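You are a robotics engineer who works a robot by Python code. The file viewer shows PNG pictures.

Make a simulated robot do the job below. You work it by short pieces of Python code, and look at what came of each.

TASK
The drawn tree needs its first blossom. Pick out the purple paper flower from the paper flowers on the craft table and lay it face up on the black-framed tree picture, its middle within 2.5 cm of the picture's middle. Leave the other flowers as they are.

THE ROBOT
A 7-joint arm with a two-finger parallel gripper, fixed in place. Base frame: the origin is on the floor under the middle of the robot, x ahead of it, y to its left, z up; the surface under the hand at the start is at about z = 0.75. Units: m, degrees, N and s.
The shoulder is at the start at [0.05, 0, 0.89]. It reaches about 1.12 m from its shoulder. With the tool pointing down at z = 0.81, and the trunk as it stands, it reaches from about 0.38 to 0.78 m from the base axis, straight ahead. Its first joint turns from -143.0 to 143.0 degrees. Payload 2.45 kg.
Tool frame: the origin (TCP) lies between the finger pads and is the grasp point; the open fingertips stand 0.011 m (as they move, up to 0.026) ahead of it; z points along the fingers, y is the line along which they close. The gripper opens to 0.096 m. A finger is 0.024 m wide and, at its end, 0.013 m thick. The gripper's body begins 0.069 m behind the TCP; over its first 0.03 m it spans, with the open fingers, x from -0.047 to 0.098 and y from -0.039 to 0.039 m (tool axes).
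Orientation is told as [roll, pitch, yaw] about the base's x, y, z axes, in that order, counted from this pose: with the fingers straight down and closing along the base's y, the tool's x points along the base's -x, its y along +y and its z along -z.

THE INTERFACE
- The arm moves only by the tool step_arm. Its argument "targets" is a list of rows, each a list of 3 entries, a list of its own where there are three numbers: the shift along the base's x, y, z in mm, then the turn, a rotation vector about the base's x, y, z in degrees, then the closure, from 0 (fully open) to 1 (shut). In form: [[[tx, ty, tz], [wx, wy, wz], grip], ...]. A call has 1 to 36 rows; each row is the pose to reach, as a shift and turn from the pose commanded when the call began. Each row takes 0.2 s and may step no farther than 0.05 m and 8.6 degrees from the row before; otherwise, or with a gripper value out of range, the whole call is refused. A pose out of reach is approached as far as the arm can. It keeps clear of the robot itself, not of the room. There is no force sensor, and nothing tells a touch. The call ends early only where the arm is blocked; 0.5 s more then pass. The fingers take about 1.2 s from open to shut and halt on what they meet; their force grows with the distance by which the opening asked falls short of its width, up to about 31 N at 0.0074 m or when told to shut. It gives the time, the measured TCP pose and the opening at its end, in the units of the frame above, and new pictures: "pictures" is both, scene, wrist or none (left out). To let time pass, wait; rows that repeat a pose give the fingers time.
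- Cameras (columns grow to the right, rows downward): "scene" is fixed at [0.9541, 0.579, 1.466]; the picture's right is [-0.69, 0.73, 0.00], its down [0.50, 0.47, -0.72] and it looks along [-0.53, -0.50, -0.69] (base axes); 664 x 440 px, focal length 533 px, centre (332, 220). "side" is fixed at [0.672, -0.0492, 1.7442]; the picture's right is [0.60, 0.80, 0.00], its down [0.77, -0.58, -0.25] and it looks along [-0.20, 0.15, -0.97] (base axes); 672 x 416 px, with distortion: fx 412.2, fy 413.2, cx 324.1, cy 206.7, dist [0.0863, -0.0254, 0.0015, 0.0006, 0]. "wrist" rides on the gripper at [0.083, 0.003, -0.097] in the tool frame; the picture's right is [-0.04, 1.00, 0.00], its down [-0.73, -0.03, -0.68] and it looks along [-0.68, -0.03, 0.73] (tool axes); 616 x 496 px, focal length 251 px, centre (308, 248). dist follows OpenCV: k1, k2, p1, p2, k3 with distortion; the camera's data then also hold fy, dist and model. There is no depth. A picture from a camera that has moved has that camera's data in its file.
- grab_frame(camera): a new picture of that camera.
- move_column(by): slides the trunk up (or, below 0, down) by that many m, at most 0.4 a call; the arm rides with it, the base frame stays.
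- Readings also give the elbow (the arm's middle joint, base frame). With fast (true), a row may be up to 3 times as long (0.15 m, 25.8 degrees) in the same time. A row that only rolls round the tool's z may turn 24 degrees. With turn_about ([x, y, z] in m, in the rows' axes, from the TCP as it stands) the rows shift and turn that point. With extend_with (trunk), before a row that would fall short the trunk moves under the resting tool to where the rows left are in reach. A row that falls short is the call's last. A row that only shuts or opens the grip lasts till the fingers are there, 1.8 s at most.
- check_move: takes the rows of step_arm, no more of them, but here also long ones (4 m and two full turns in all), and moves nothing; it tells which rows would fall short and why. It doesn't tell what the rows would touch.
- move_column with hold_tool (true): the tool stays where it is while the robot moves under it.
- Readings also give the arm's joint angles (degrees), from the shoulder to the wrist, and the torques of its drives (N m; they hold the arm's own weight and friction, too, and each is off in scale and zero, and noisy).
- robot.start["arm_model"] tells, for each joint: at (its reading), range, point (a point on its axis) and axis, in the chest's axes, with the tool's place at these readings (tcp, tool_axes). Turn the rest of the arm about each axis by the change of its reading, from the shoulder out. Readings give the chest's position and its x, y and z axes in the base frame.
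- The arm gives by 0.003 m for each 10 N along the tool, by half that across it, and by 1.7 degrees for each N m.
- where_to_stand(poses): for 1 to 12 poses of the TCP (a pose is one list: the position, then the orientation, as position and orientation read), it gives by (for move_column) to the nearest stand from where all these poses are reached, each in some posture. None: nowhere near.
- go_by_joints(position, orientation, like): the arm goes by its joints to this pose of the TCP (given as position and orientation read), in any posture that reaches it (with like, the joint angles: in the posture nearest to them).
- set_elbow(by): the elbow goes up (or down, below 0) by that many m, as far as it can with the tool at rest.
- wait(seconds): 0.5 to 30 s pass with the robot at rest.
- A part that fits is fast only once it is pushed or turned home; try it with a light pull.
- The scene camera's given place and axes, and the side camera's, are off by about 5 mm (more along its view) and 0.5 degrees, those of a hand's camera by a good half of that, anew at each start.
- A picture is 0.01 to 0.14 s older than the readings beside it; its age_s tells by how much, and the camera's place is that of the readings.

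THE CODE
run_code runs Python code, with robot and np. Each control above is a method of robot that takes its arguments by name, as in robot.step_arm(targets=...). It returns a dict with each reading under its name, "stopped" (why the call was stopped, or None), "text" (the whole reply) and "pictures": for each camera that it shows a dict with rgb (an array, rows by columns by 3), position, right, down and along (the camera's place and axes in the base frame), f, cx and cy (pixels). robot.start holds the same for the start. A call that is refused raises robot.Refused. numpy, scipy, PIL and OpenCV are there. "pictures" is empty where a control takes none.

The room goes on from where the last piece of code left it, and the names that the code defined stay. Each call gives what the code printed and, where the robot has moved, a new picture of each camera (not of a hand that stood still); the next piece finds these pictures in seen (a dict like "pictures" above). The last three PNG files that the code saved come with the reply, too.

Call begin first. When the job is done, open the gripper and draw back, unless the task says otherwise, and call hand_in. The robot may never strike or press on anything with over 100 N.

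Request:
begin()

```text
The code runs in /workdir/runs/start0.
t: 0.0
position: [0.4632, 0.358, 1.0171]
orientation: [0.0, 0.0, 0.0]
grip_width: 0.0959
joint angles: [-37.3, 10.5, -3.0, 17.9, 5.2, 25.7, 39.3]
joint torques: [0.98, -15.2, 1.76, -5.02, -0.03, -0.03, 0.0]
elbow: [0.2981, 0.2232, 1.3631]
trunk travel left (down, up): [-0.55, 0.09]
chest position: [0.0003, 0.0003, 0.9756]
chest axes: [[1.0, -0.0002, 0.0], [0.0002, 1.0, -0.0002], [0.0, 0.0002, 1.0]]
at 0 s; pictures: scene, wrist, side
```

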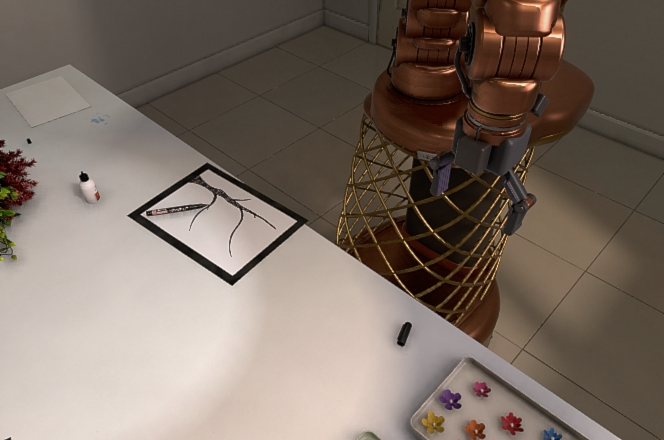

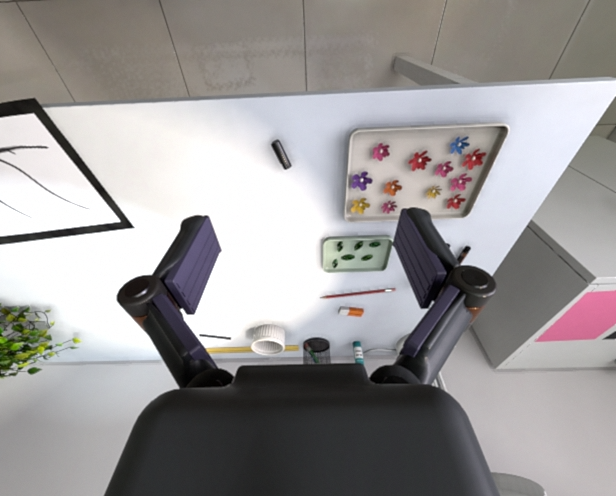

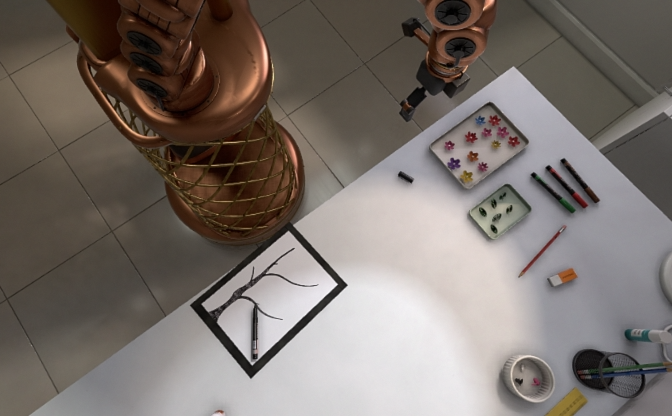

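```python
from PIL import Image
import cv2
print(robot.start.keys())
P=robot.start['pictures']
for k,v in P.items():
    print(k,{a:(b if a!='rgb' else b.shape) for a,b in v.items()})
print(robot.start['arm_model'])
def crop(pic,x0,y0,x1,y1,s,name):
    im=Image.fromarray(np.asarray(pic['rgb']).astype(np.uint8)).crop((x0,y0,x1,y1))
    im=im.resize((int((x1-x0)*s),int((y1-y0)*s)),Image.LANCZOS); im.save(name)
crop(P['side'],420,90,540,200,8,'a.png')
crop(P['wrist'],330,110,520,230,6,'b.png')
crop(P['side'],180,210,360,390,5,'c.png')
```

```text
dict_keys(['stopped', 'text', 't', 'position', 'orientation', 'grip_width', 'joint angles', 'joint torques', 'elbow', 'trunk travel left (down, up)', 'chest position', 'chest axes', 'pictures', 'arm_model'])
scene {'position': array([0.9541, 0.579 , 1.466 ]), 'right': array([-0.688 ,  0.7257,  0.    ]), 'down': array([ 0.4999,  0.4739, -0.725 ]), 'along': array([-0.5261, -0.4988, -0.6888]), 'f': 532.6, 'cx': 332.0, 'cy': 220.0, 'age_s': 0.114, 'rgb': (440, 664, 3)}
wrist {'position': array([0.3795, 0.3627, 1.1136]), 'right': array([ 4.150e-02,  9.992e-01, -2.000e-04]), 'down': array([ 0.7329, -0.0303,  0.6796]), 'along': array([ 0.679 , -0.0284, -0.7336]), 'f': 251.3, 'cx': 308.0, 'cy': 248.0, 'age_s': 0.11, 'rgb': (496, 616, 3)}
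side {'position': array([ 0.672 , -0.0492,  1.7442]), 'right': array([0.6021, 0.7985, 0.    ]), 'down': array([ 0.7725, -0.5825, -0.253 ]), 'along': array([-0.202 ,  0.1523, -0.9675]), 'f': 412.2, 'cx': 324.1, 'cy': 206.7, 'fy': 413.2, 'dist': array([ 0.0863, -0.0254,  0.0015,  0.0006,  0.    ]), 'model': 'radial', 'age_s': 0.132, 'rgb': (416, 672, 3)}
{'at': [-37.33, 10.48, -2.96, 17.88, 5.17, 25.66, 39.29], 'range': [[-141.0, 141.0], [-24.0, 37.0], [-36.0, 36.0], [-17.0, 37.0], [-164.0, 164.0], [-39.0, 39.0], [-172.0, 172.0]], 'point': [[0.05, -0.0002, -0.0849], [0.0799, 0.0225, 0.1337], [0.1355, 0.0694, 0.2526], [0.2976, 0.2234, 0.3895], [0.3501, 0.2663, 0.3738], [0.4623, 0.358, 0.2534], [0.4623, 0.358, 0.1934]], 'axis': [[0.0, 0.0002, -1.0], [-1.8193, 2.3854, 0.0005], [1.3568, 1.0351, -1.0429], [-2.5839, 3.0332, -0.3512], [0.7544, 0.6166, -0.2253], [-1.8985, 2.3229, 0.0], [-0.0001, -0.0001, -1.0]], 'slides': [False, False, False, False, False, False, False], 'tcp': [0.4623, 0.358, 0.0418], 'tool_axes': [[-1.0, 0.0005, 0.0001], [0.0005, 1.0, -0.0001], [-0.0001, -0.0001, -1.0]]}
at 0 s; pictures: a.png, b.png, c.png
```

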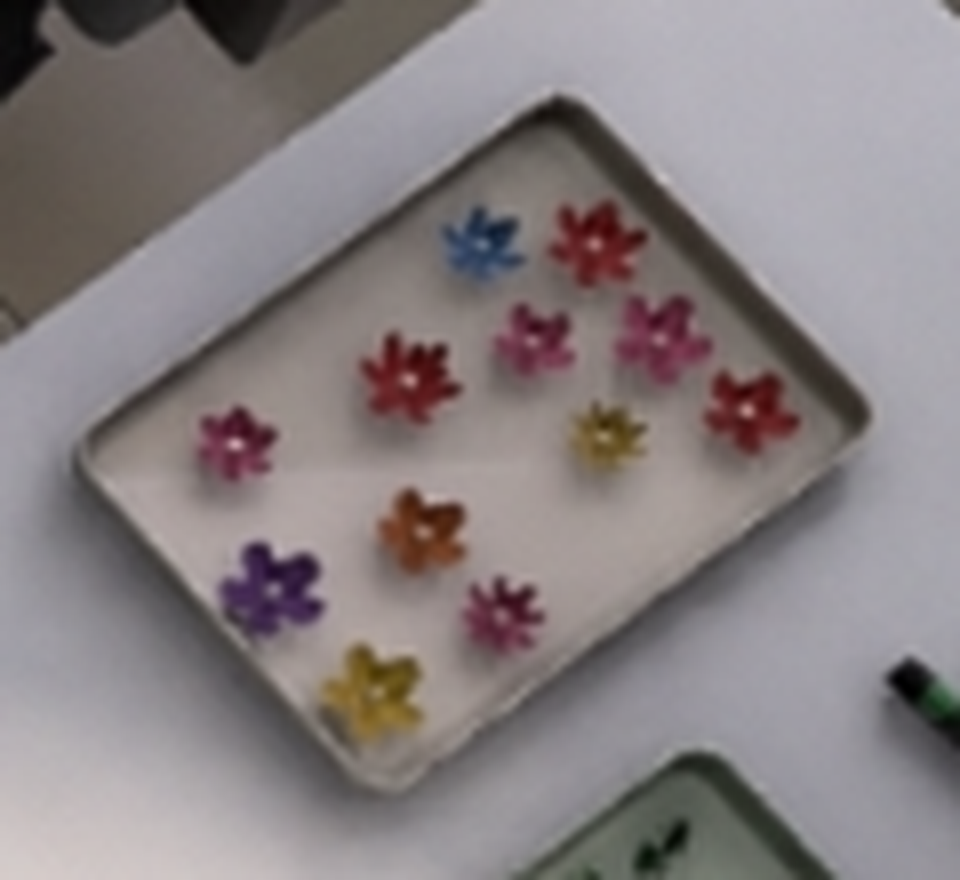

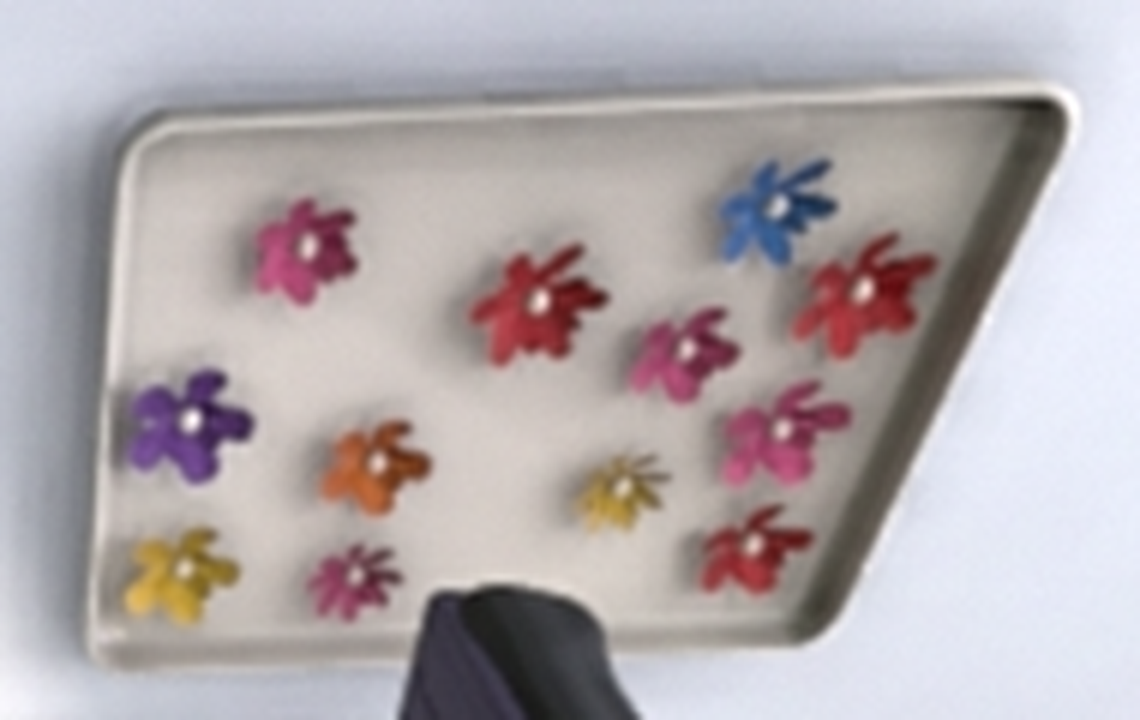

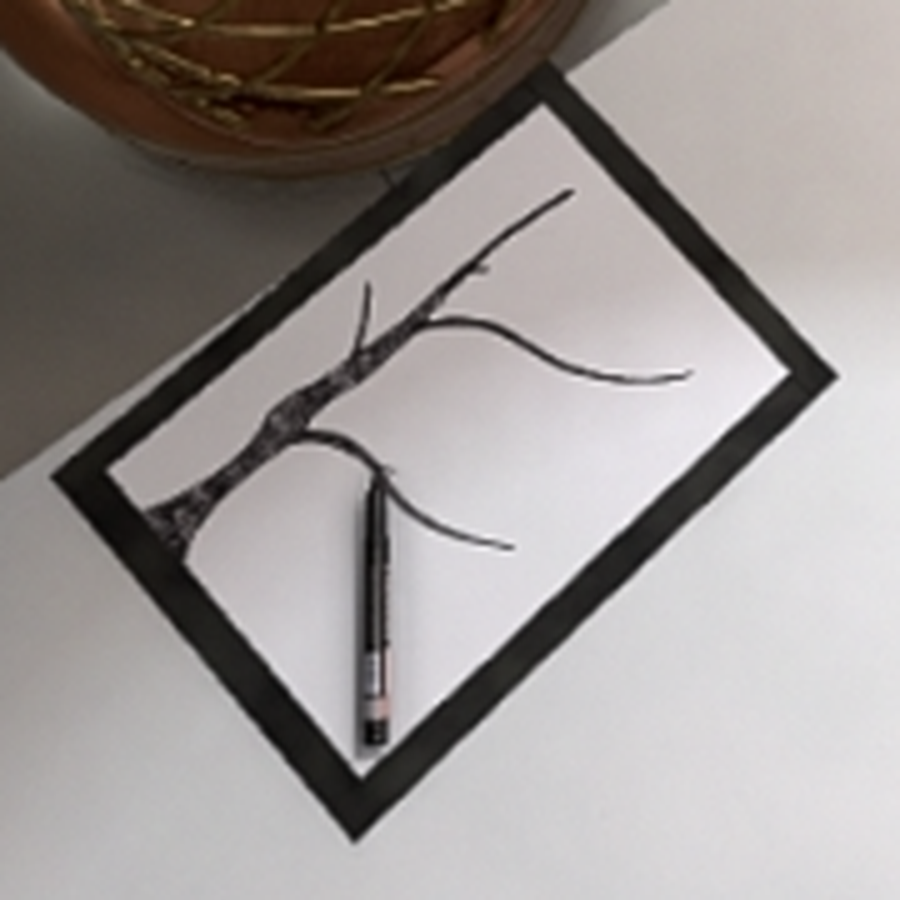

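```python
def ray(pic,u,v):
    f=pic['f'];fy=pic.get('fy',f)
    if 'dist' in pic:
        K=np.array([[f,0,pic['cx']],[0,fy,pic['cy']],[0,0,1]])
        x,y=cv2.undistortPoints(np.array([[[u,v]]],float),K,np.array(pic['dist']))[0,0]
    else: x,y=(u-pic['cx'])/f,(v-pic['cy'])/fy
    d=np.array(pic['right'])*x+np.array(pic['down'])*y+np.array(pic['along'])
    return np.array(pic['position']),d/np.linalg.norm(d)
def onz(pic,u,v,z):
    o,d=ray(pic,u,v);return o+d*(z-o[2])/d[2]
def tri(obs):
    A=np.zeros((3,3));b=np.zeros(3);R=[]
    for p,u,v in obs:
        o,d=ray(p,u,v);M=np.eye(3)-np.outer(d,d);A+=M;b+=M@o;R.append((o,M))
    x=np.linalg.solve(A,b)
    return x,[round(float(np.linalg.norm(M@(x-o)))*1000,1) for o,M in R]
def proj(pic,X):
    d=np.array(X)-pic['position'];x=d@pic['right']/(d@pic['along']);y=d@pic['down']/(d@pic['along'])
    if 'dist' in pic:
        k1,k2,p1,p2,k3=pic['dist'];r=x*x+y*y;s=1+k1*r+k2*r*r
        x,y=x*s+2*p1*x*y+p2*(r+2*x*x),y*s+p1*(r+2*y*y)+2*p2*x*y
    return np.array([pic['cx']+pic['f']*x,pic['cy']+pic.get('fy',pic['f'])*y])
np.set_printoptions(precision=4,suppress=True)
print('purple',tri([(P['wrist'],361.8,180.2),(P['side'],454.1,163.75),(P['scene'],451.5,400.5)]))
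side_c=[(180+548/5,210+60/5),(180+838/5,210+376/5),(180+355/5,210+843/5),(180+50/5,210+477/5)]
scene_c=[(308,221),(232,285.5),(127.5,215),(207.5,163)]
C=[]
for a,b in zip(side_c,scene_c):
    x,e=tri([(P['side'],*a),(P['scene'],*b)]);print(x,e,onz(P['side'],*a,.75),onz(P['scene'],*b,.75));C.append(x)
print(np.mean(C,0))
print(onz(P['wrist'],133,228,.75),onz(P['wrist'],35,98,.75))
crop(P['scene'],400,340,580,440,6,'a.png')
crop(P['scene'],115,150,320,295,5,'b.png')
```

```text
purple (array([0.5702, 0.4406, 0.7541]), [2.4, 4.8, 7.0])
[0.4379 0.0188 0.7391] [4.3, 4.3] [0.4442 0.0159 0.75  ] [0.4414 0.0285 0.75  ]
[0.6461 0.0394 0.7409] [5.0, 5.0] [0.6508 0.0364 0.75  ] [0.6454 0.0482 0.75  ]
[ 0.6748 -0.2583  0.7383] [5.9, 5.9] [ 0.6801 -0.2582  0.75  ] [ 0.6742 -0.2419  0.75  ]
[ 0.4573 -0.2843  0.7338] [5.2, 5.2] [ 0.4654 -0.2828  0.75  ] [ 0.4635 -0.2635  0.75  ]
[ 0.554  -0.1211  0.738 ]
[0.6527 0.0294 0.75  ] [0.4422 0.0129 0.75  ]
at 0 s; pictures: a.png, b.png
```

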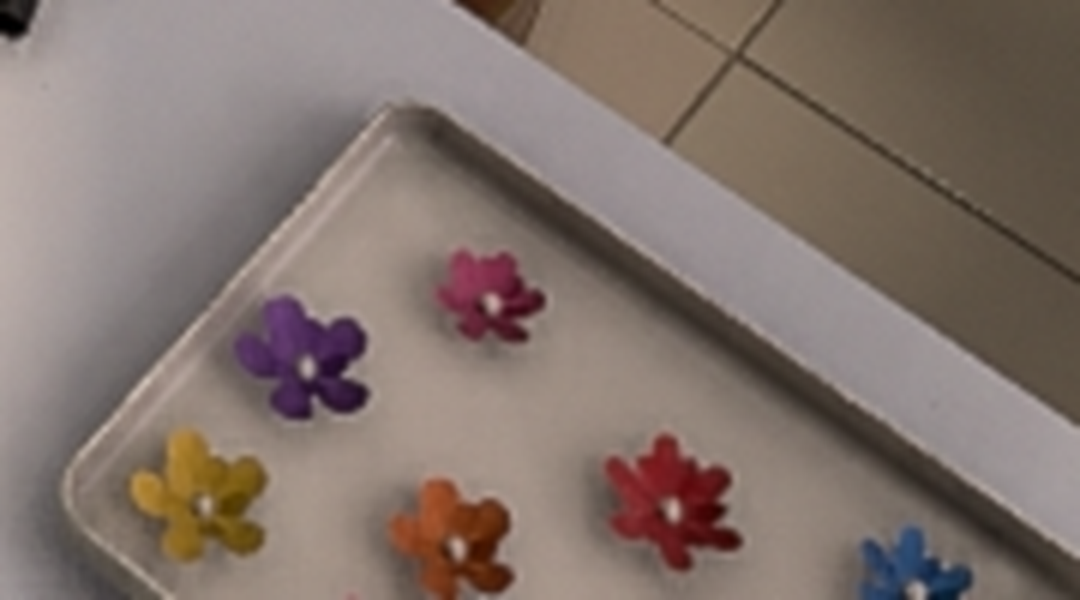

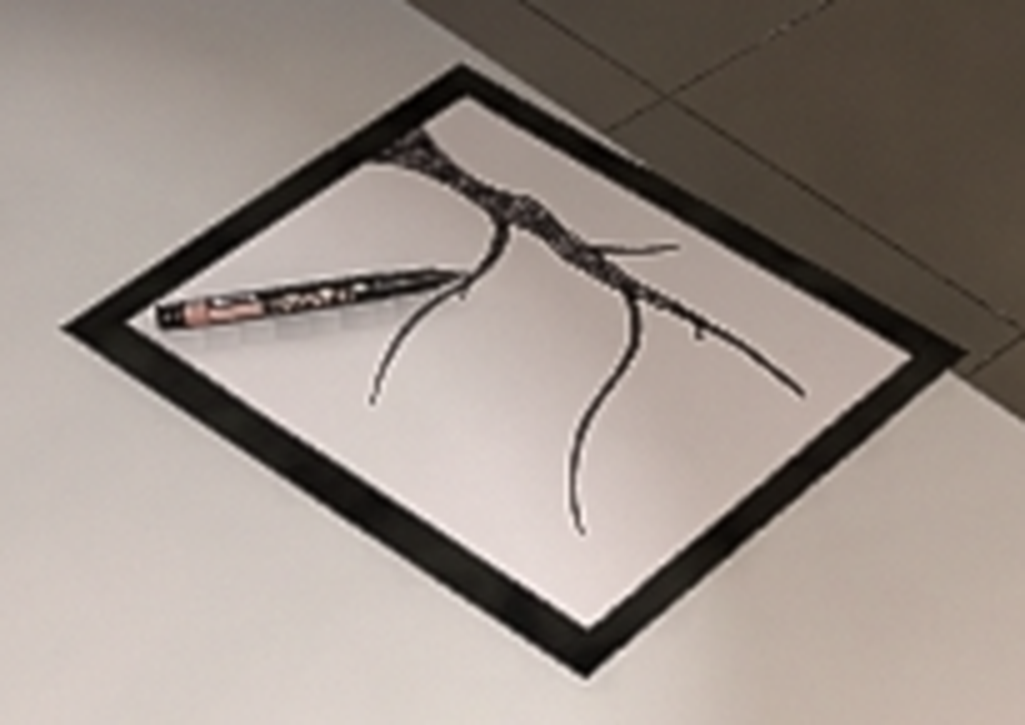

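```python
from scipy.spatial.transform import Rotation as Rot
cmd={'p':np.array(robot.start['position'],float),'R':Rot.identity(),'g':0.0}
def rows_to(p=None,R=None,g=None,step=0.03,astep=6,hold=0):
    p=cmd['p'] if p is None else np.array(p,float); R=cmd['R'] if R is None else R; g=cmd['g'] if g is None else g
    d=p-cmd['p']; w=(R*cmd['R'].inv()).as_rotvec(degrees=True)
    n=max(1,int(np.ceil(max(np.linalg.norm(d)/step,np.linalg.norm(w)/astep))))
    rows=[[(d*1000*i/n).tolist(),(w*i/n).tolist(),g] for i in range(1,n+1)]
    rows+= [rows[-1]]*hold
    return rows,p,R,g
def go(p=None,R=None,g=None,step=0.03,astep=6,hold=0,pictures='wrist'):
    rows,p,R,g=rows_to(p,R,g,step,astep,hold)
    r=robot.step_arm(targets=rows,pictures=pictures)
    cmd.update(p=p,R=R,g=g)
    print('->',r['position'],r['orientation'],'w',r['grip_width'],'stop',r['stopped'],'q',r['joint angles'],'tq',r['joint torques'])
    if r['stopped']: print(r['text'])
    return r
def yaw(a): return Rot.from_euler('z',a,degrees=True)
for a in (0,45,90,-45,-90,135):
    rows,_,_,_=rows_to([0.57,0.44,0.77],yaw(a),step=1,astep=200)
    print(a,robot.check_move(targets=rows)['text'])
V=[P['wrist']]
r=go([0.50,0.44,0.90]);V.append(r['pictures']['wrist'])
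crop(P['side'],490,340,570,410,8,'a.png')
```

```text
0 every row is in reach
45 every row is in reach
90 every row is in reach
-45 every row is in reach
-90 every row is in reach
135 every row is in reach
-> [0.4998, 0.4423, 0.8976] [-0.2, 0.1, 0.1] w 0.0959 stop None q [-38.0, 17.3, -5.0, 14.0, 6.5, 24.0, 44.0] tq [1.18, -17.78, 2.33, -4.42, -0.03, 0.43, -0.06]
at 2 s; pictures: scene, wrist, side, a.png
```

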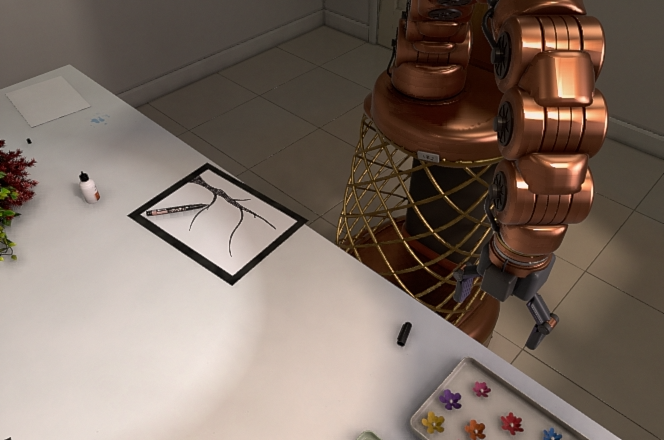

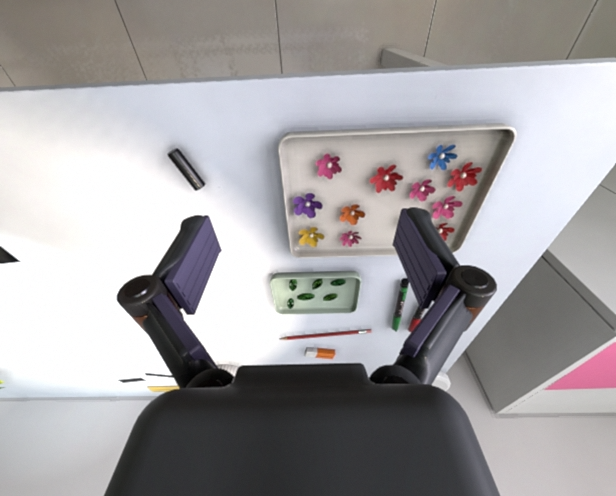

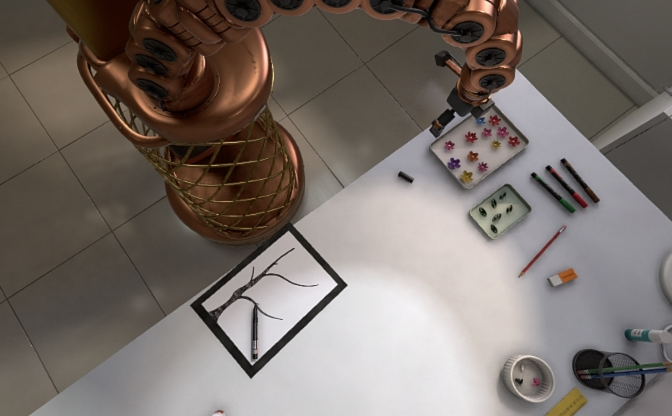

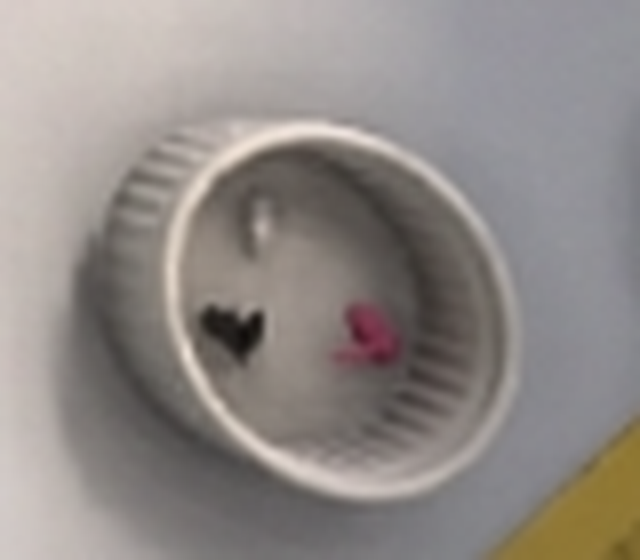

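```python
r=go([0.52,0.44,0.83]);V.append(r['pictures']['wrist'])
r=go([0.55,0.49,0.83]);V.append(r['pictures']['wrist'])
r=go([0.55,0.41,0.83]);V.append(r['pictures']['wrist'])
r=go([0.57,0.44,0.82]);V.append(r['pictures']['wrist'])
def tile(pics,X,half,s,name,cols=3):
    ims=[];offs=[]
    for p in pics:
        u,v=np.round(proj(p,X)).astype(int);offs.append((u-half,v-half))
        im=Image.fromarray(np.asarray(p['rgb']).astype(np.uint8)).crop((u-half,v-half,u+half,v+half)).resize((2*half*s,2*half*s),Image.LANCZOS);ims.append(im)
    W=2*half*s;n=len(ims);out=Image.new('RGB',(W*min(cols,n),W*((n+cols-1)//cols)))
    for i,im in enumerate(ims): out.paste(im,(W*(i%cols),W*(i//cols)))
    out.save(name);return offs
print(tile(V,[0.57,0.44,0.755],50,5,'a.png'))
```

```text
-> [0.5208, 0.4414, 0.8296] [-0.1, 0.1, 0.1] w 0.0959 stop None q [-36.7, 19.7, -5.1, 13.8, 5.7, 21.8, 43.2] tq [0.53, -18.22, 1.51, -5.25, 0.18, 0.37, -0.05]
-> [0.5498, 0.4918, 0.8301] [-0.3, 0.1, 0.0] w 0.0959 stop None q [-36.5, 24.0, -5.6, 6.7, 3.4, 27.1, 46.8] tq [1.09, -19.0, 1.38, -9.45, 0.12, 1.44, -0.02]
-> [0.5502, 0.41, 0.8293] [0.1, 0.0, 0.1] w 0.0959 stop None q [-33.8, 19.8, -4.4, 13.6, 4.9, 22.0, 39.4] tq [1.22, -18.66, 1.36, -4.73, -0.09, -0.28, 0.04]
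-> [0.5692, 0.4392, 0.8218] [-0.2, 0.0, 0.1] w 0.0959 stop None q [-33.7, 22.4, -4.9, 9.8, 3.8, 24.5, 41.6] tq [0.76, -19.16, 2.11, -7.68, 0.1, 0.68, -0.06]
[(np.int64(313), np.int64(129)), (np.int64(259), np.int64(153)), (np.int64(259), np.int64(177)), (np.int64(192), np.int64(148)), (np.int64(296), np.int64(145)), (np.int64(259), np.int64(129))]
at 5 s; pictures: scene, wrist, side, a.png
```

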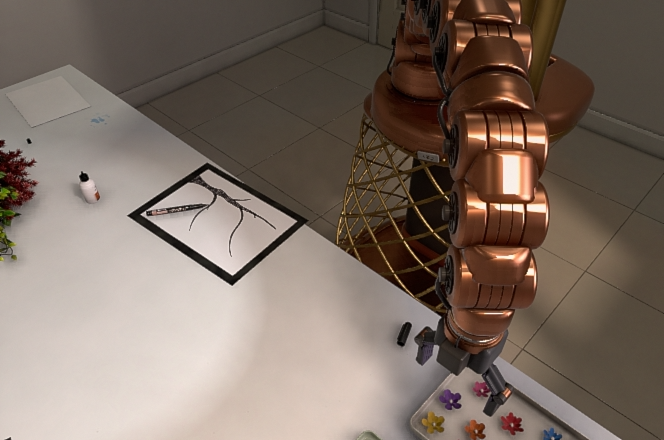

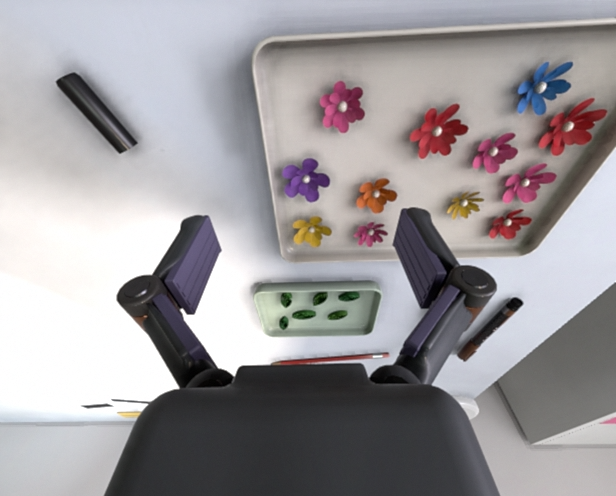

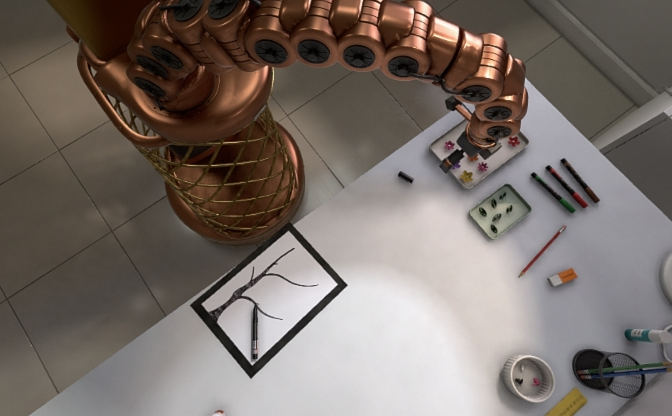

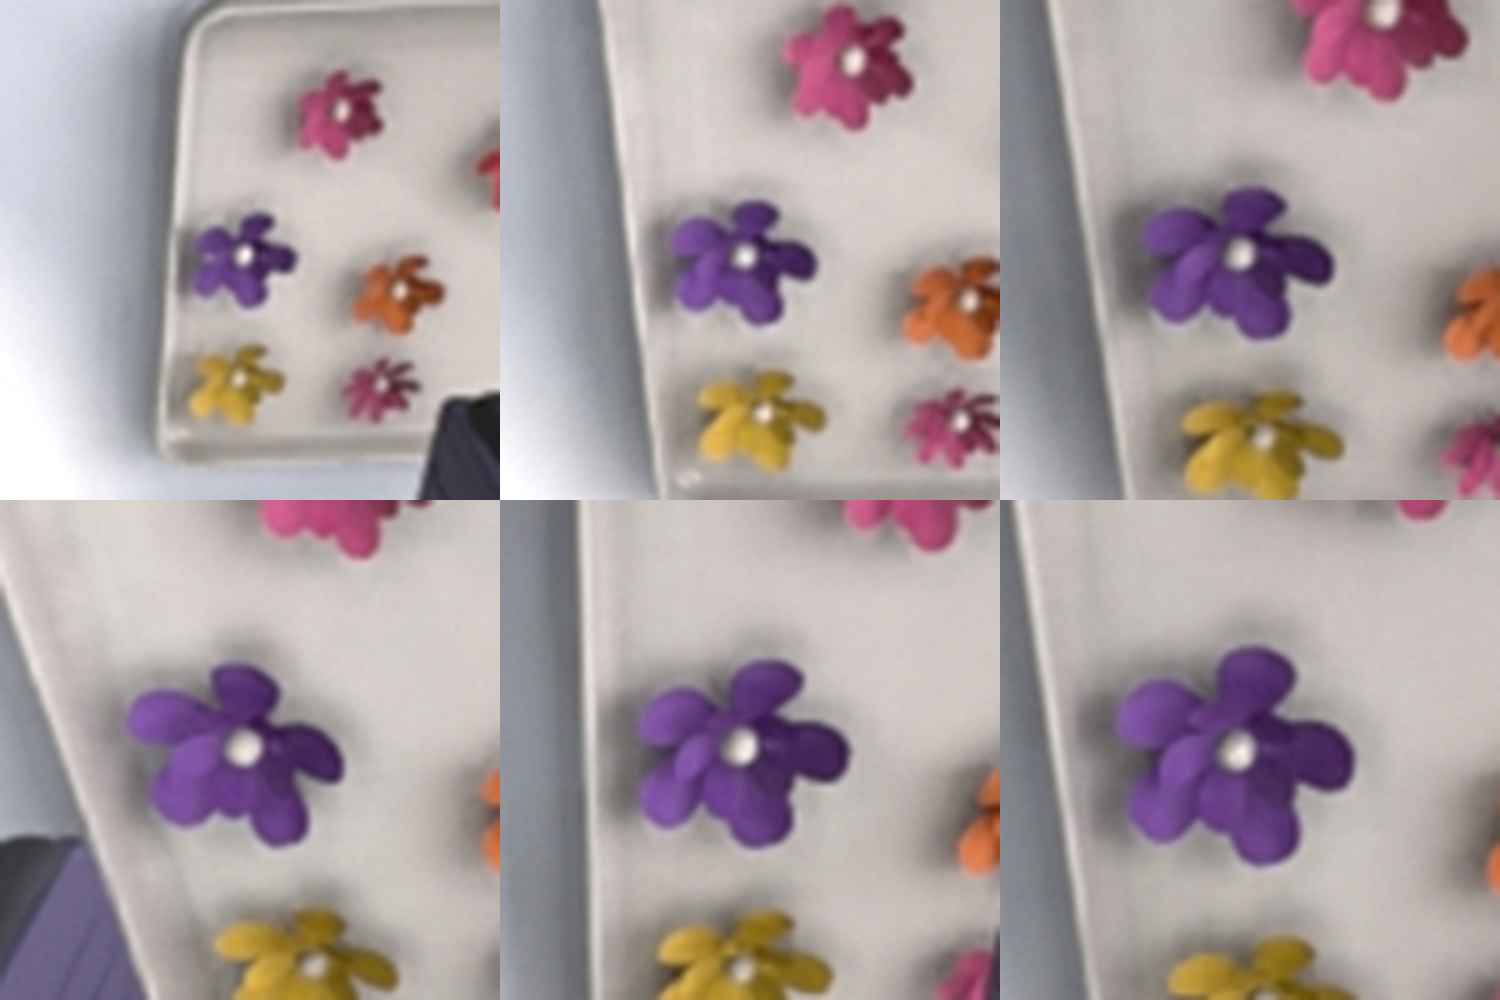

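```python
r=go([0.57,0.44,0.82],yaw(45));V.append(r['pictures']['wrist'])
r=go([0.57,0.44,0.82],yaw(90));V.append(r['pictures']['wrist'])
r=go([0.57,0.40,0.82],yaw(90));V.append(r['pictures']['wrist'])
r=go([0.57,0.44,0.82],yaw(-60));V.append(r['pictures']['wrist'])
print(tile(V[6:],[0.57,0.44,0.755],70,5,'a.png',2))
```

```text
-> [0.5688, 0.4399, 0.8191] [-0.1, 0.0, 45.2] w 0.0959 stop None q [-34.4, 22.3, -4.3, 9.9, 3.5, 24.4, -3.8] tq [1.56, -19.43, 1.69, -6.14, 0.12, 0.18, -0.02]
-> [0.5673, 0.4407, 0.8187] [-0.2, 0.1, 90.2] w 0.0959 stop None q [-29.2, 22.4, -8.2, 9.6, 6.3, 24.6, -47.5] tq [1.48, -18.61, 2.84, -7.31, 0.1, 0.38, -0.07]
-> [0.569, 0.3998, 0.8191] [-0.1, 0.0, 90.0] w 0.0959 stop None q [-28.0, 20.5, -7.5, 12.7, 7.6, 22.3, -51.7] tq [1.42, -19.44, 2.7, -3.31, -0.15, -0.52, 0.04]
-> [0.5684, 0.4392, 0.82] [-0.1, -0.1, -60.0] w 0.0959 stop None q [-37.8, 22.2, -1.9, 10.1, 1.5, 24.3, 100.8] tq [0.89, -19.12, 0.55, -5.26, 0.05, -0.04, -0.04]
[(np.int64(236), np.int64(108)), (np.int64(234), np.int64(105)), (np.int64(238), np.int64(154)), (np.int64(241), np.int64(109))]
at 16 s; pictures: scene, wrist, side, a.png
```

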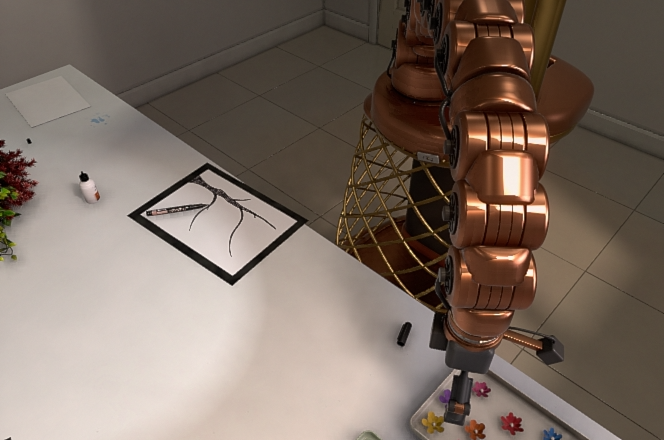

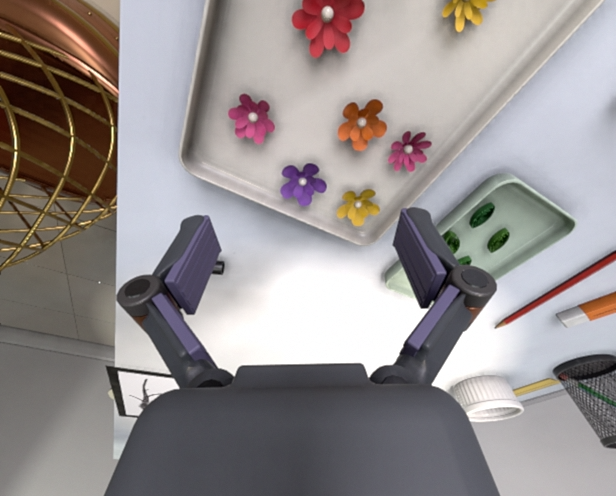

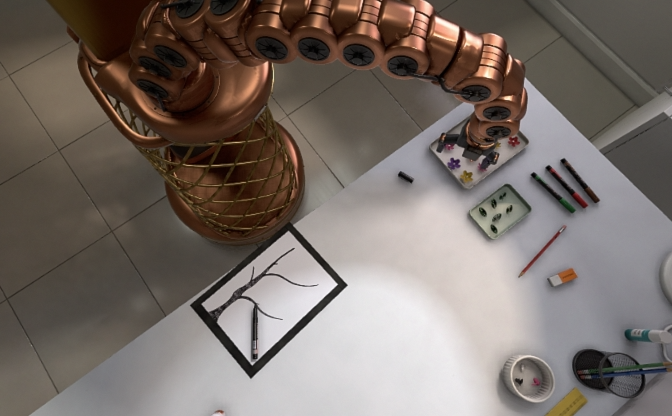

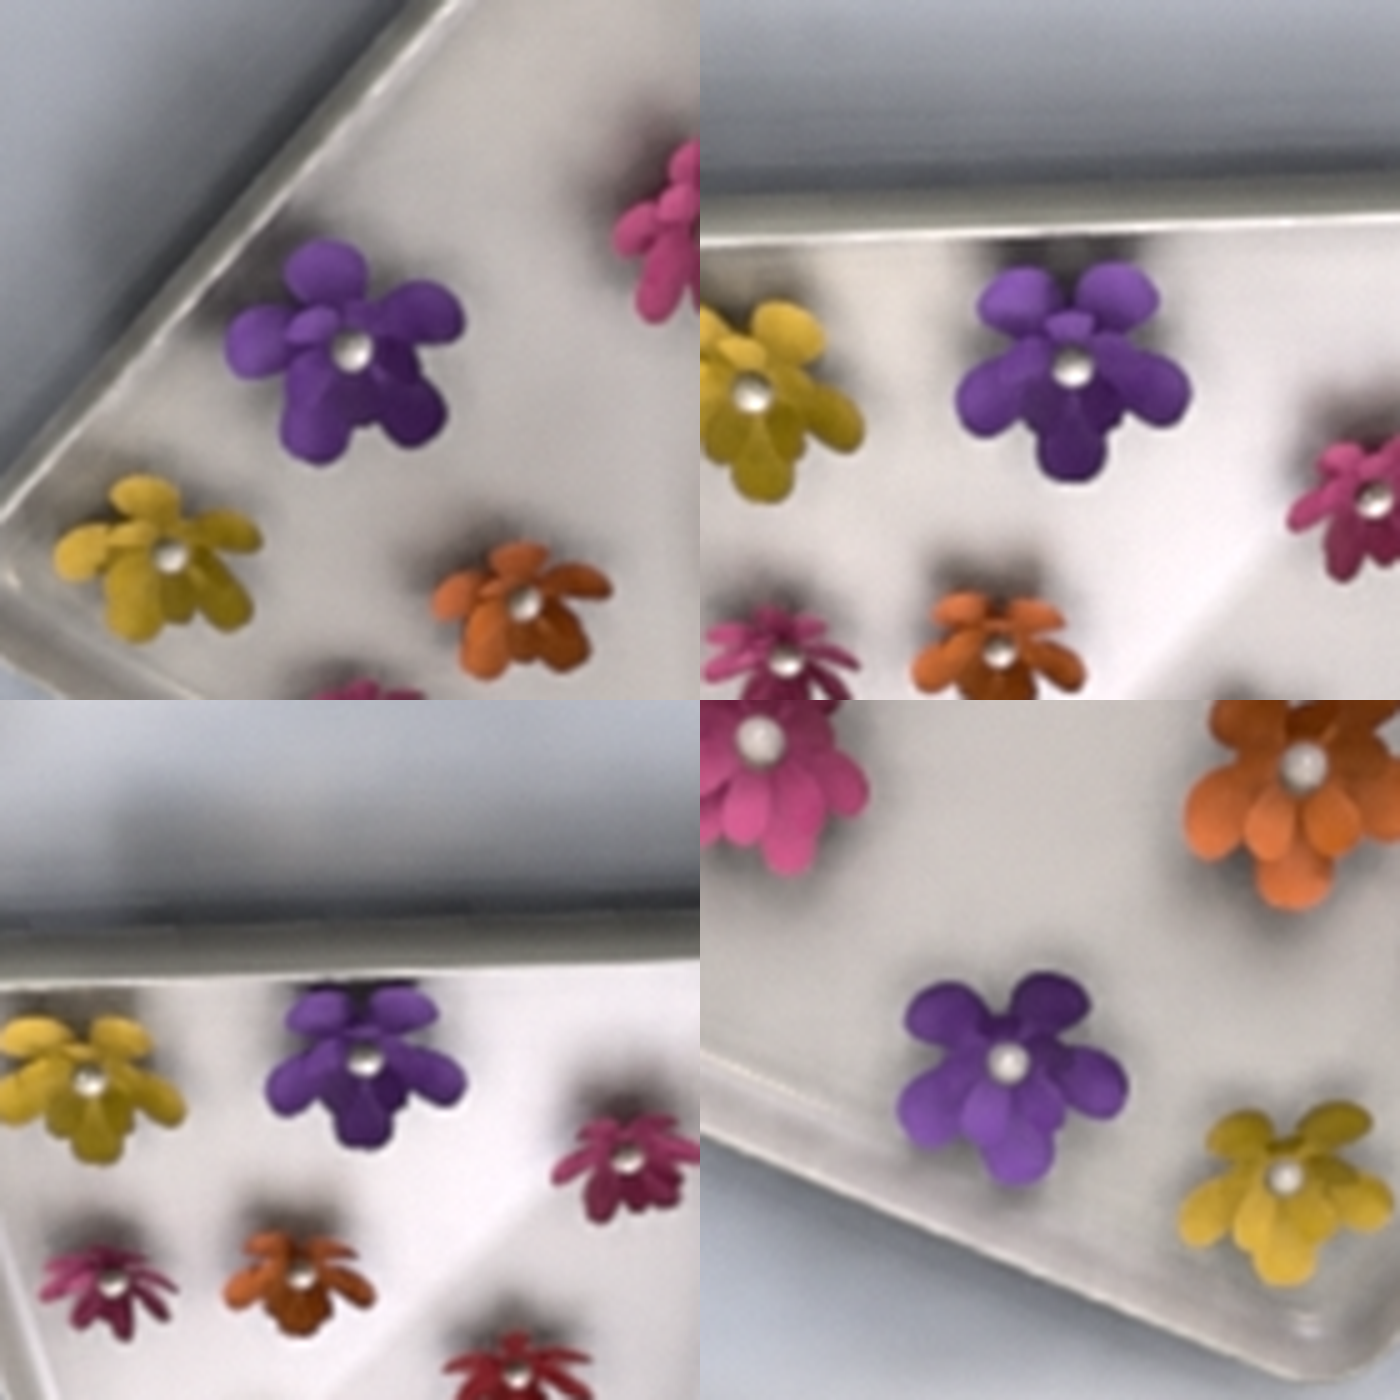

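```python
from scipy import ndimage as ndi
from scipy.optimize import least_squares
px5={'purple':(306.6,179),'yellow':(312,231),'orange':(376,194),'pink':(342.5,106),'pink2':(371.5,232.5),'red':(437.5,131),'ysm':(464,204),'pink3':(494,152),'blue':(540,87)}
X0={k:onz(V[5],*uv,0.757) for k,uv in px5.items()}
def pearl(p,X,win=9):
    u,v=proj(p,X); im=np.asarray(p['rgb']).astype(float)
    if not(win+2<u<616-win-2 and win+2<v<496-win-2): return None
    u0,v0=int(u)-win,int(v)-win
    s=im[v0:v0+2*win+1,u0:u0+2*win+1]
    sat=(s.max(2)-s.min(2))/(s.max(2)+1)
    m=(sat<0.28)&(s.max(2)>90)
    lab,n=ndi.label(m);best=None
    for i in range(1,n+1):
        ys,xs=np.nonzero(lab==i)
        if len(ys)<4 or ys.min()==0 or xs.min()==0 or ys.max()==2*win or xs.max()==2*win: continue
        c=np.array([u0+xs.mean()+.5,v0+ys.mean()+.5]);d=np.linalg.norm(c-[u,v])
        if best is None or d<best[0]: best=(d,c,len(ys))
    return None if best is None else best[1]
obs=[]
for i,p in enumerate(V):
    for k,X in X0.items():
        c=pearl(p,X,11 if i>1 else 6)
        if c is not None: obs.append((i,k,c))
print(len(obs))
names=list(X0)
def corr(p,c):
    M=np.array([p['right'],p['down'],p['along']]).T
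    M2=M@Rot.from_rotvec(c[3:6]).as_matrix()
    q=dict(p);q.update(position=np.array(p['position'])+M@c[:3],right=M2[:,0],down=M2[:,1],along=M2[:,2]);return q
def res(x):
    c=x[:6];X=x[6:].reshape(-1,3);Q=[corr(p,c) for p in V]
    o=[proj(Q[i],X[names.index(k)])-uv for i,k,uv in obs]
    return np.concatenate([np.ravel(o),c[:3]/0.003*.5,c[3:]/0.005*.5])
s=least_squares(res,np.concatenate([np.zeros(6),np.ravel([X0[k] for k in names])]),loss='soft_l1',x_scale=0.001)
cal=s.x[:6];XF=dict(zip(names,s.x[6:].reshape(-1,3)))
print(cal[:3],np.degrees(cal[3:]));print(XF)
e=res(s.x)[:-6].reshape(-1,2)
for i in range(len(V)): print(i,[ (k,e[j].round(1).tolist()) for j,(ii,k,_) in enumerate(obs) if ii==i])
```

```text
76
[ 0.0011 -0.0025 -0.0016] [ 0.4209 -0.0104  0.0367]
{'purple': array([0.566 , 0.4395, 0.7532]), 'yellow': array([0.6117, 0.4421, 0.753 ]), 'orange': array([0.5798, 0.4907, 0.7532]), 'pink': array([0.5213, 0.4631, 0.7529]), 'pink2': array([0.6164, 0.4915, 0.7526]), 'red': array([0.5373, 0.5224, 0.7533]), 'ysm': array([0.5901, 0.5583, 0.7531]), 'pink3': array([0.5516, 0.5629, 0.7531]), 'blue': array([0.516 , 0.5722, 0.7544])}
0 [('purple', [-0.2, 0.3]), ('orange', [0.1, 0.1]), ('pink', [-0.2, -0.1]), ('pink2', [-0.0, 1.0]), ('red', [0.4, 0.0]), ('ysm', [0.3, 0.2]), ('pink3', [0.6, 0.2]), ('blue', [0.8, 0.0])]
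1 [('purple', [-0.5, -0.6]), ('yellow', [-0.5, -0.4]), ('orange', [-0.1, -0.5]), ('pink', [-0.4, -1.1]), ('pink2', [-0.2, -0.3]), ('red', [0.3, -0.7]), ('pink3', [0.4, -0.6]), ('blue', [0.9, -1.0])]
2 [('purple', [-0.0, -0.9]), ('yellow', [-0.2, -0.9]), ('orange', [-0.4, -0.9]), ('pink', [0.1, -1.2]), ('pink2', [-0.3, -1.4]), ('red', [-0.1, -0.9]), ('pink3', [-0.4, -1.2]), ('blue', [-0.7, -0.7])]
3 [('purple', [-0.6, 0.5]), ('yellow', [-0.7, 0.7]), ('orange', [-0.3, 0.4]), ('pink', [-0.4, 0.6]), ('pink2', [-0.2, 0.7]), ('red', [-0.1, 0.8]), ('ysm', [-0.3, 0.2]), ('pink3', [-0.2, 0.8]), ('blue', [-0.3, 0.8])]
4 [('purple', [-0.5, 0.5]), ('yellow', [-0.5, 0.2]), ('orange', [-0.7, 0.7]), ('pink', [-0.8, 0.6]), ('red', [-0.8, 0.8]), ('ysm', [-0.2, 0.4]), ('pink3', [-0.4, 0.9]), ('blue', [-0.2, 0.9])]
5 [('purple', [0.2, -0.4]), ('yellow', [0.4, -0.6]), ('orange', [0.2, -0.7]), ('pink', [0.5, -0.3]), ('pink2', [0.3, -0.3]), ('red', [0.2, -0.5]), ('ysm', [0.2, -0.8]), ('pink3', [0.3, -0.4]), ('blue', [-0.1, -0.4])]
6 [('purple', [0.6, 0.2]), ('yellow', [0.2, 0.1]), ('orange', [0.4, 0.2]), ('pink', [0.3, 0.4]), ('pink2', [0.3, 0.2]), ('ysm', [0.4, 0.5]), ('blue', [0.6, 0.3])]
7 [('purple', [-0.3, -0.4]), ('yellow', [-0.1, -0.3]), ('orange', [-0.0, -0.5]), ('pink', [-1.0, -0.3]), ('pink2', [-0.2, -0.5]), ('red', [-0.3, -0.2]), ('ysm', [-0.2, -0.7]), ('pink3', [-0.4, -0.4]), ('blue', [-0.1, 0.1])]
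8 [('purple', [0.7, 0.7]), ('yellow', [0.2, 1.0]), ('orange', [0.6, 1.0]), ('pink', [0.2, 0.9]), ('pink2', [-0.1, 0.7]), ('red', [0.4, 1.0]), ('pink3', [0.5, 1.1])]
9 [('purple', [1.6, -0.1]), ('yellow', [1.4, -0.1]), ('orange', [1.3, 0.1])]
at 16 s; pictures: none, as the robot has not moved
```

```python
Q=[corr(p,cal) for p in V]
def projN(p,X):
    d=X-p['position'];z=d@p['along'];return p['cx']+p['f']*(d@p['right'])/z,p['cy']+p['f']*(d@p['down'])/z
def sample(img,p,X):
    u,v=projN(p,X);return cv2.remap(img,(u-.5).astype(np.float32),(v-.5).astype(np.float32),cv2.INTER_LINEAR)
def ortho(p,c,h,z,res=0.00025):
    g=np.arange(-h,h,res);xx,yy=np.meshgrid(c[0]+g,c[1]+g,indexing='ij')
    return sample(np.asarray(p['rgb']).astype(np.uint8),p,np.stack([xx,yy,np.full_like(xx,z)],-1))
def satmask(p):
    s=np.asarray(p['rgb']).astype(np.float32);m=((s.max(2)-s.min(2))/(s.max(2)+1)>0.3)
    return ndi.binary_fill_holes(m).astype(np.float32)
M=[satmask(p) for p in Q]
c=XF['purple'];g=np.arange(-0.075,0.075,0.0005);xx,yy=np.meshgrid(c[0]+g,c[1]+g,indexing='ij')
zs=np.arange(0.740,0.764,0.002);ims=[]
for z in zs:
    X=np.stack([xx,yy,np.full_like(xx,z)],-1)
    a=np.mean([sample(M[i],Q[i],X) for i in range(2,10)],0)
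    im=(np.clip((a-.5)*2,0,1)**2*255).astype(np.uint8);cv2.putText(im,'%.3f'%z,(5,20),0,.6,255);ims.append(im)
Image.fromarray(np.vstack([np.hstack(ims[i*4:i*4+4]) for i in range(3)])).save('a.png')
ims=[]
for z in (0.742,0.748,0.754,0.760):
    a=np.mean([ortho(Q[i],c,0.075,z).astype(float) for i in (3,4,5,6,7,9)],0).astype(np.uint8);cv2.putText(a,'%.3f'%z,(5,20),0,.6,(255,0,0));ims.append(a)
Image.fromarray(np.vstack([np.hstack(ims[:2]),np.hstack(ims[2:])])).save('b.png')
```

```text
at 16 s; pictures: a.png, b.png
```

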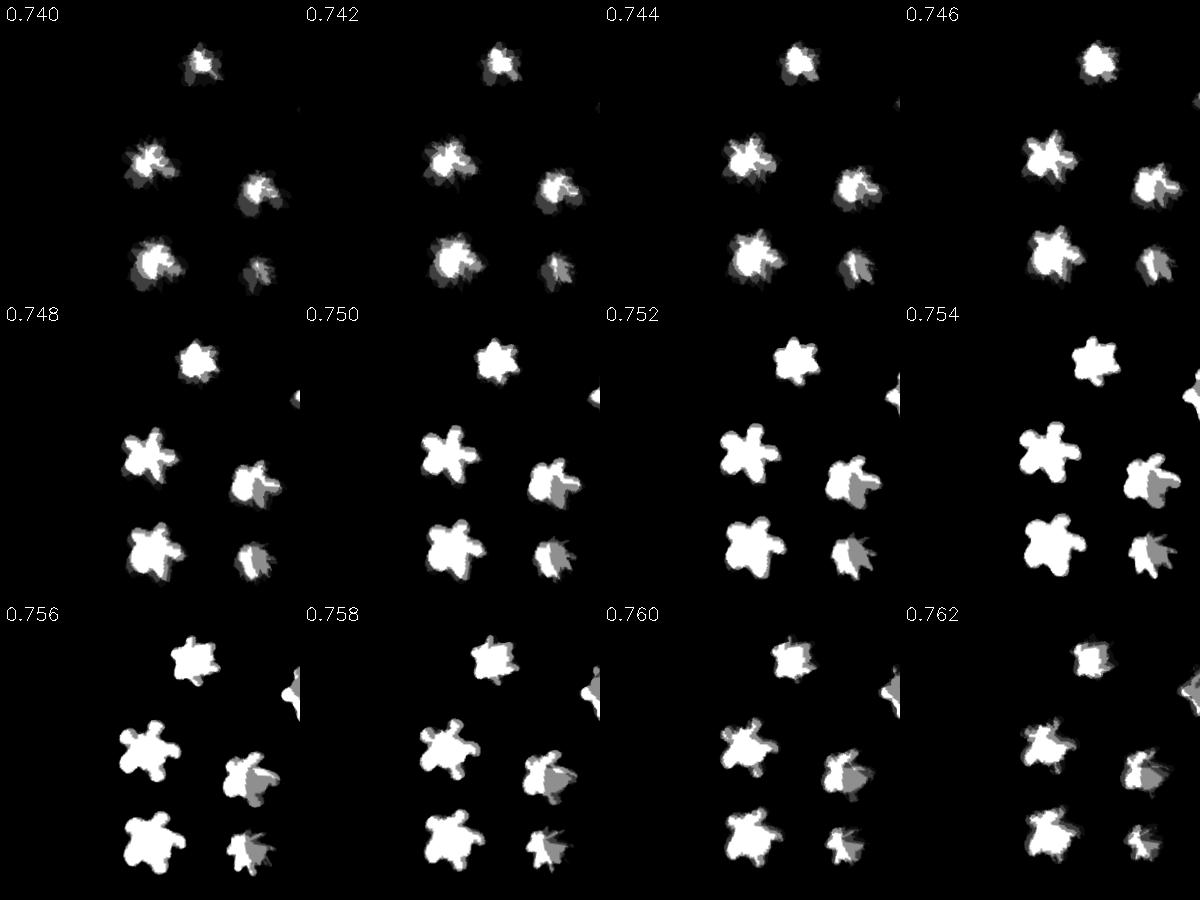

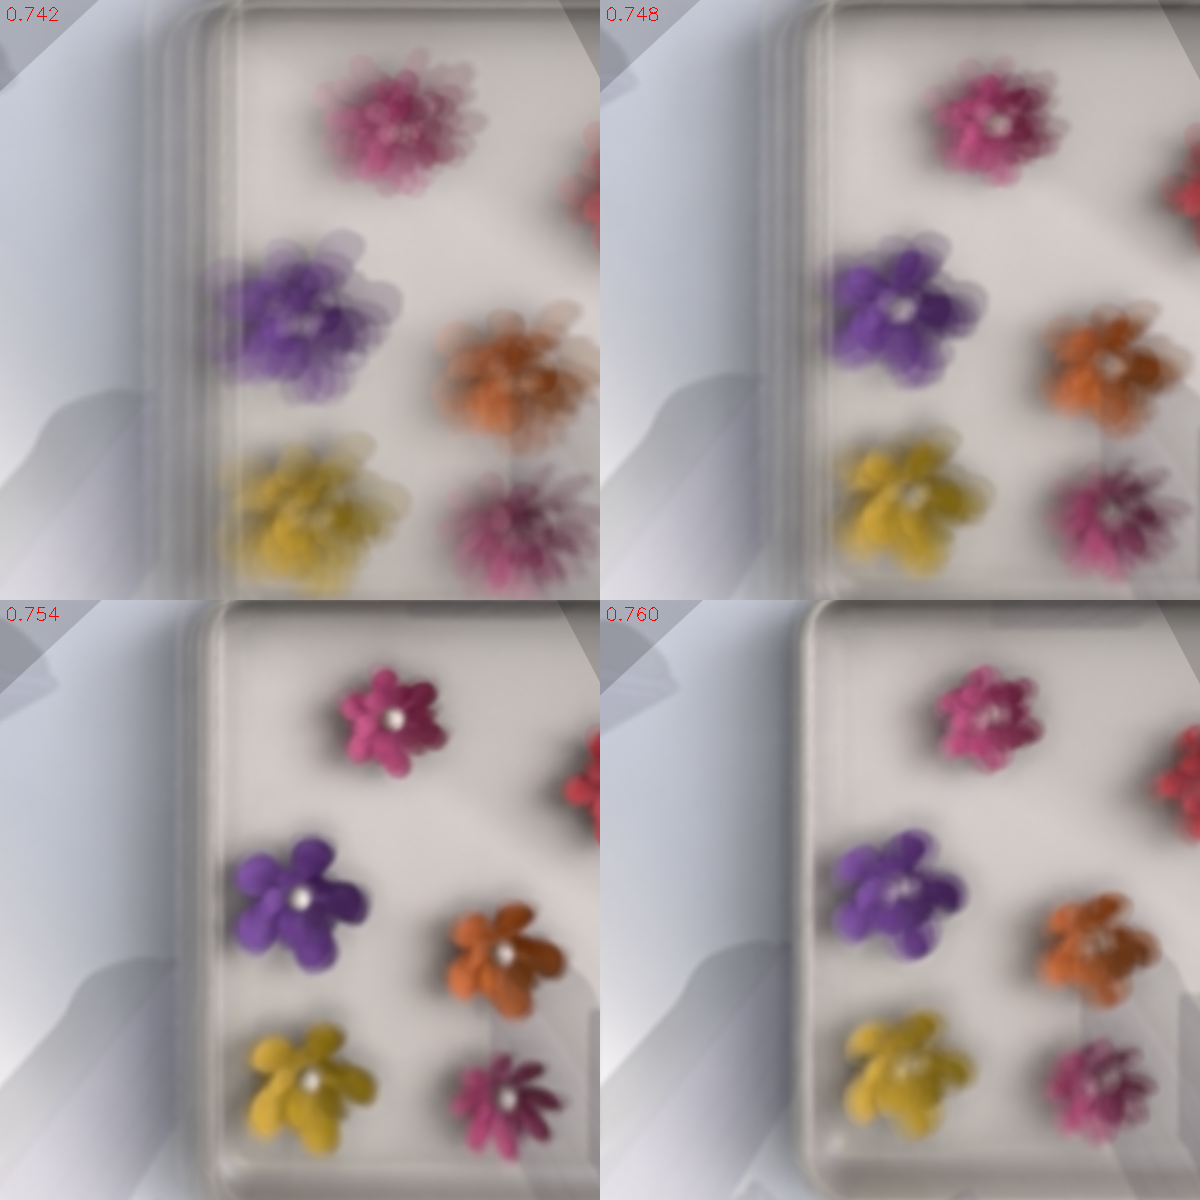

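```python
r=go([0.566,0.44,0.82],yaw(0),g=0.0);W0=r['pictures']['wrist']
r=go([0.60,0.25,0.82],yaw(45),g=0.0,pictures='both');A0=r['pictures']
r=go(g=0.6,hold=3,pictures='both');A1=r['pictures'];A1['side']=robot.grab_frame(camera='side')['pictures']['side'];rA1=r
crop(A1['wrist'],200,150,420,390,5,'a.png')
u,v=proj(A1['scene'],r['position']).astype(int);print(u,v)
crop(A1['scene'],u-50,v-70,u+50,v+30,9,'b.png')
```

```text
-> [0.565, 0.4402, 0.8194] [-0.2, 0.0, 0.1] w 0.0959 stop None q [-32.0, 22.2, -6.3, 10.0, 5.1, 24.3, 41.9] tq [0.41, -19.31, 1.46, -4.53, 0.1, 0.0, 0.01]
-> [0.598, 0.2499, 0.8205] [0.0, -0.2, 44.8] w 0.0959 stop None q [-23.6, 17.5, -0.8, 18.0, 1.2, 18.4, -20.7] tq [1.7, -17.2, 0.64, -6.22, -0.11, 0.09, 0.02]
-> [0.5978, 0.2499, 0.8203] [-0.1, -0.1, 44.8] w 0.0387 stop None q [-23.6, 17.5, -0.8, 18.1, 1.2, 18.4, -20.6] tq [0.99, -17.6, 0.73, -4.11, 0.0, -0.07, -0.01]
336 309
at 22 s; pictures: scene, wrist, side, a.png, b.png
```

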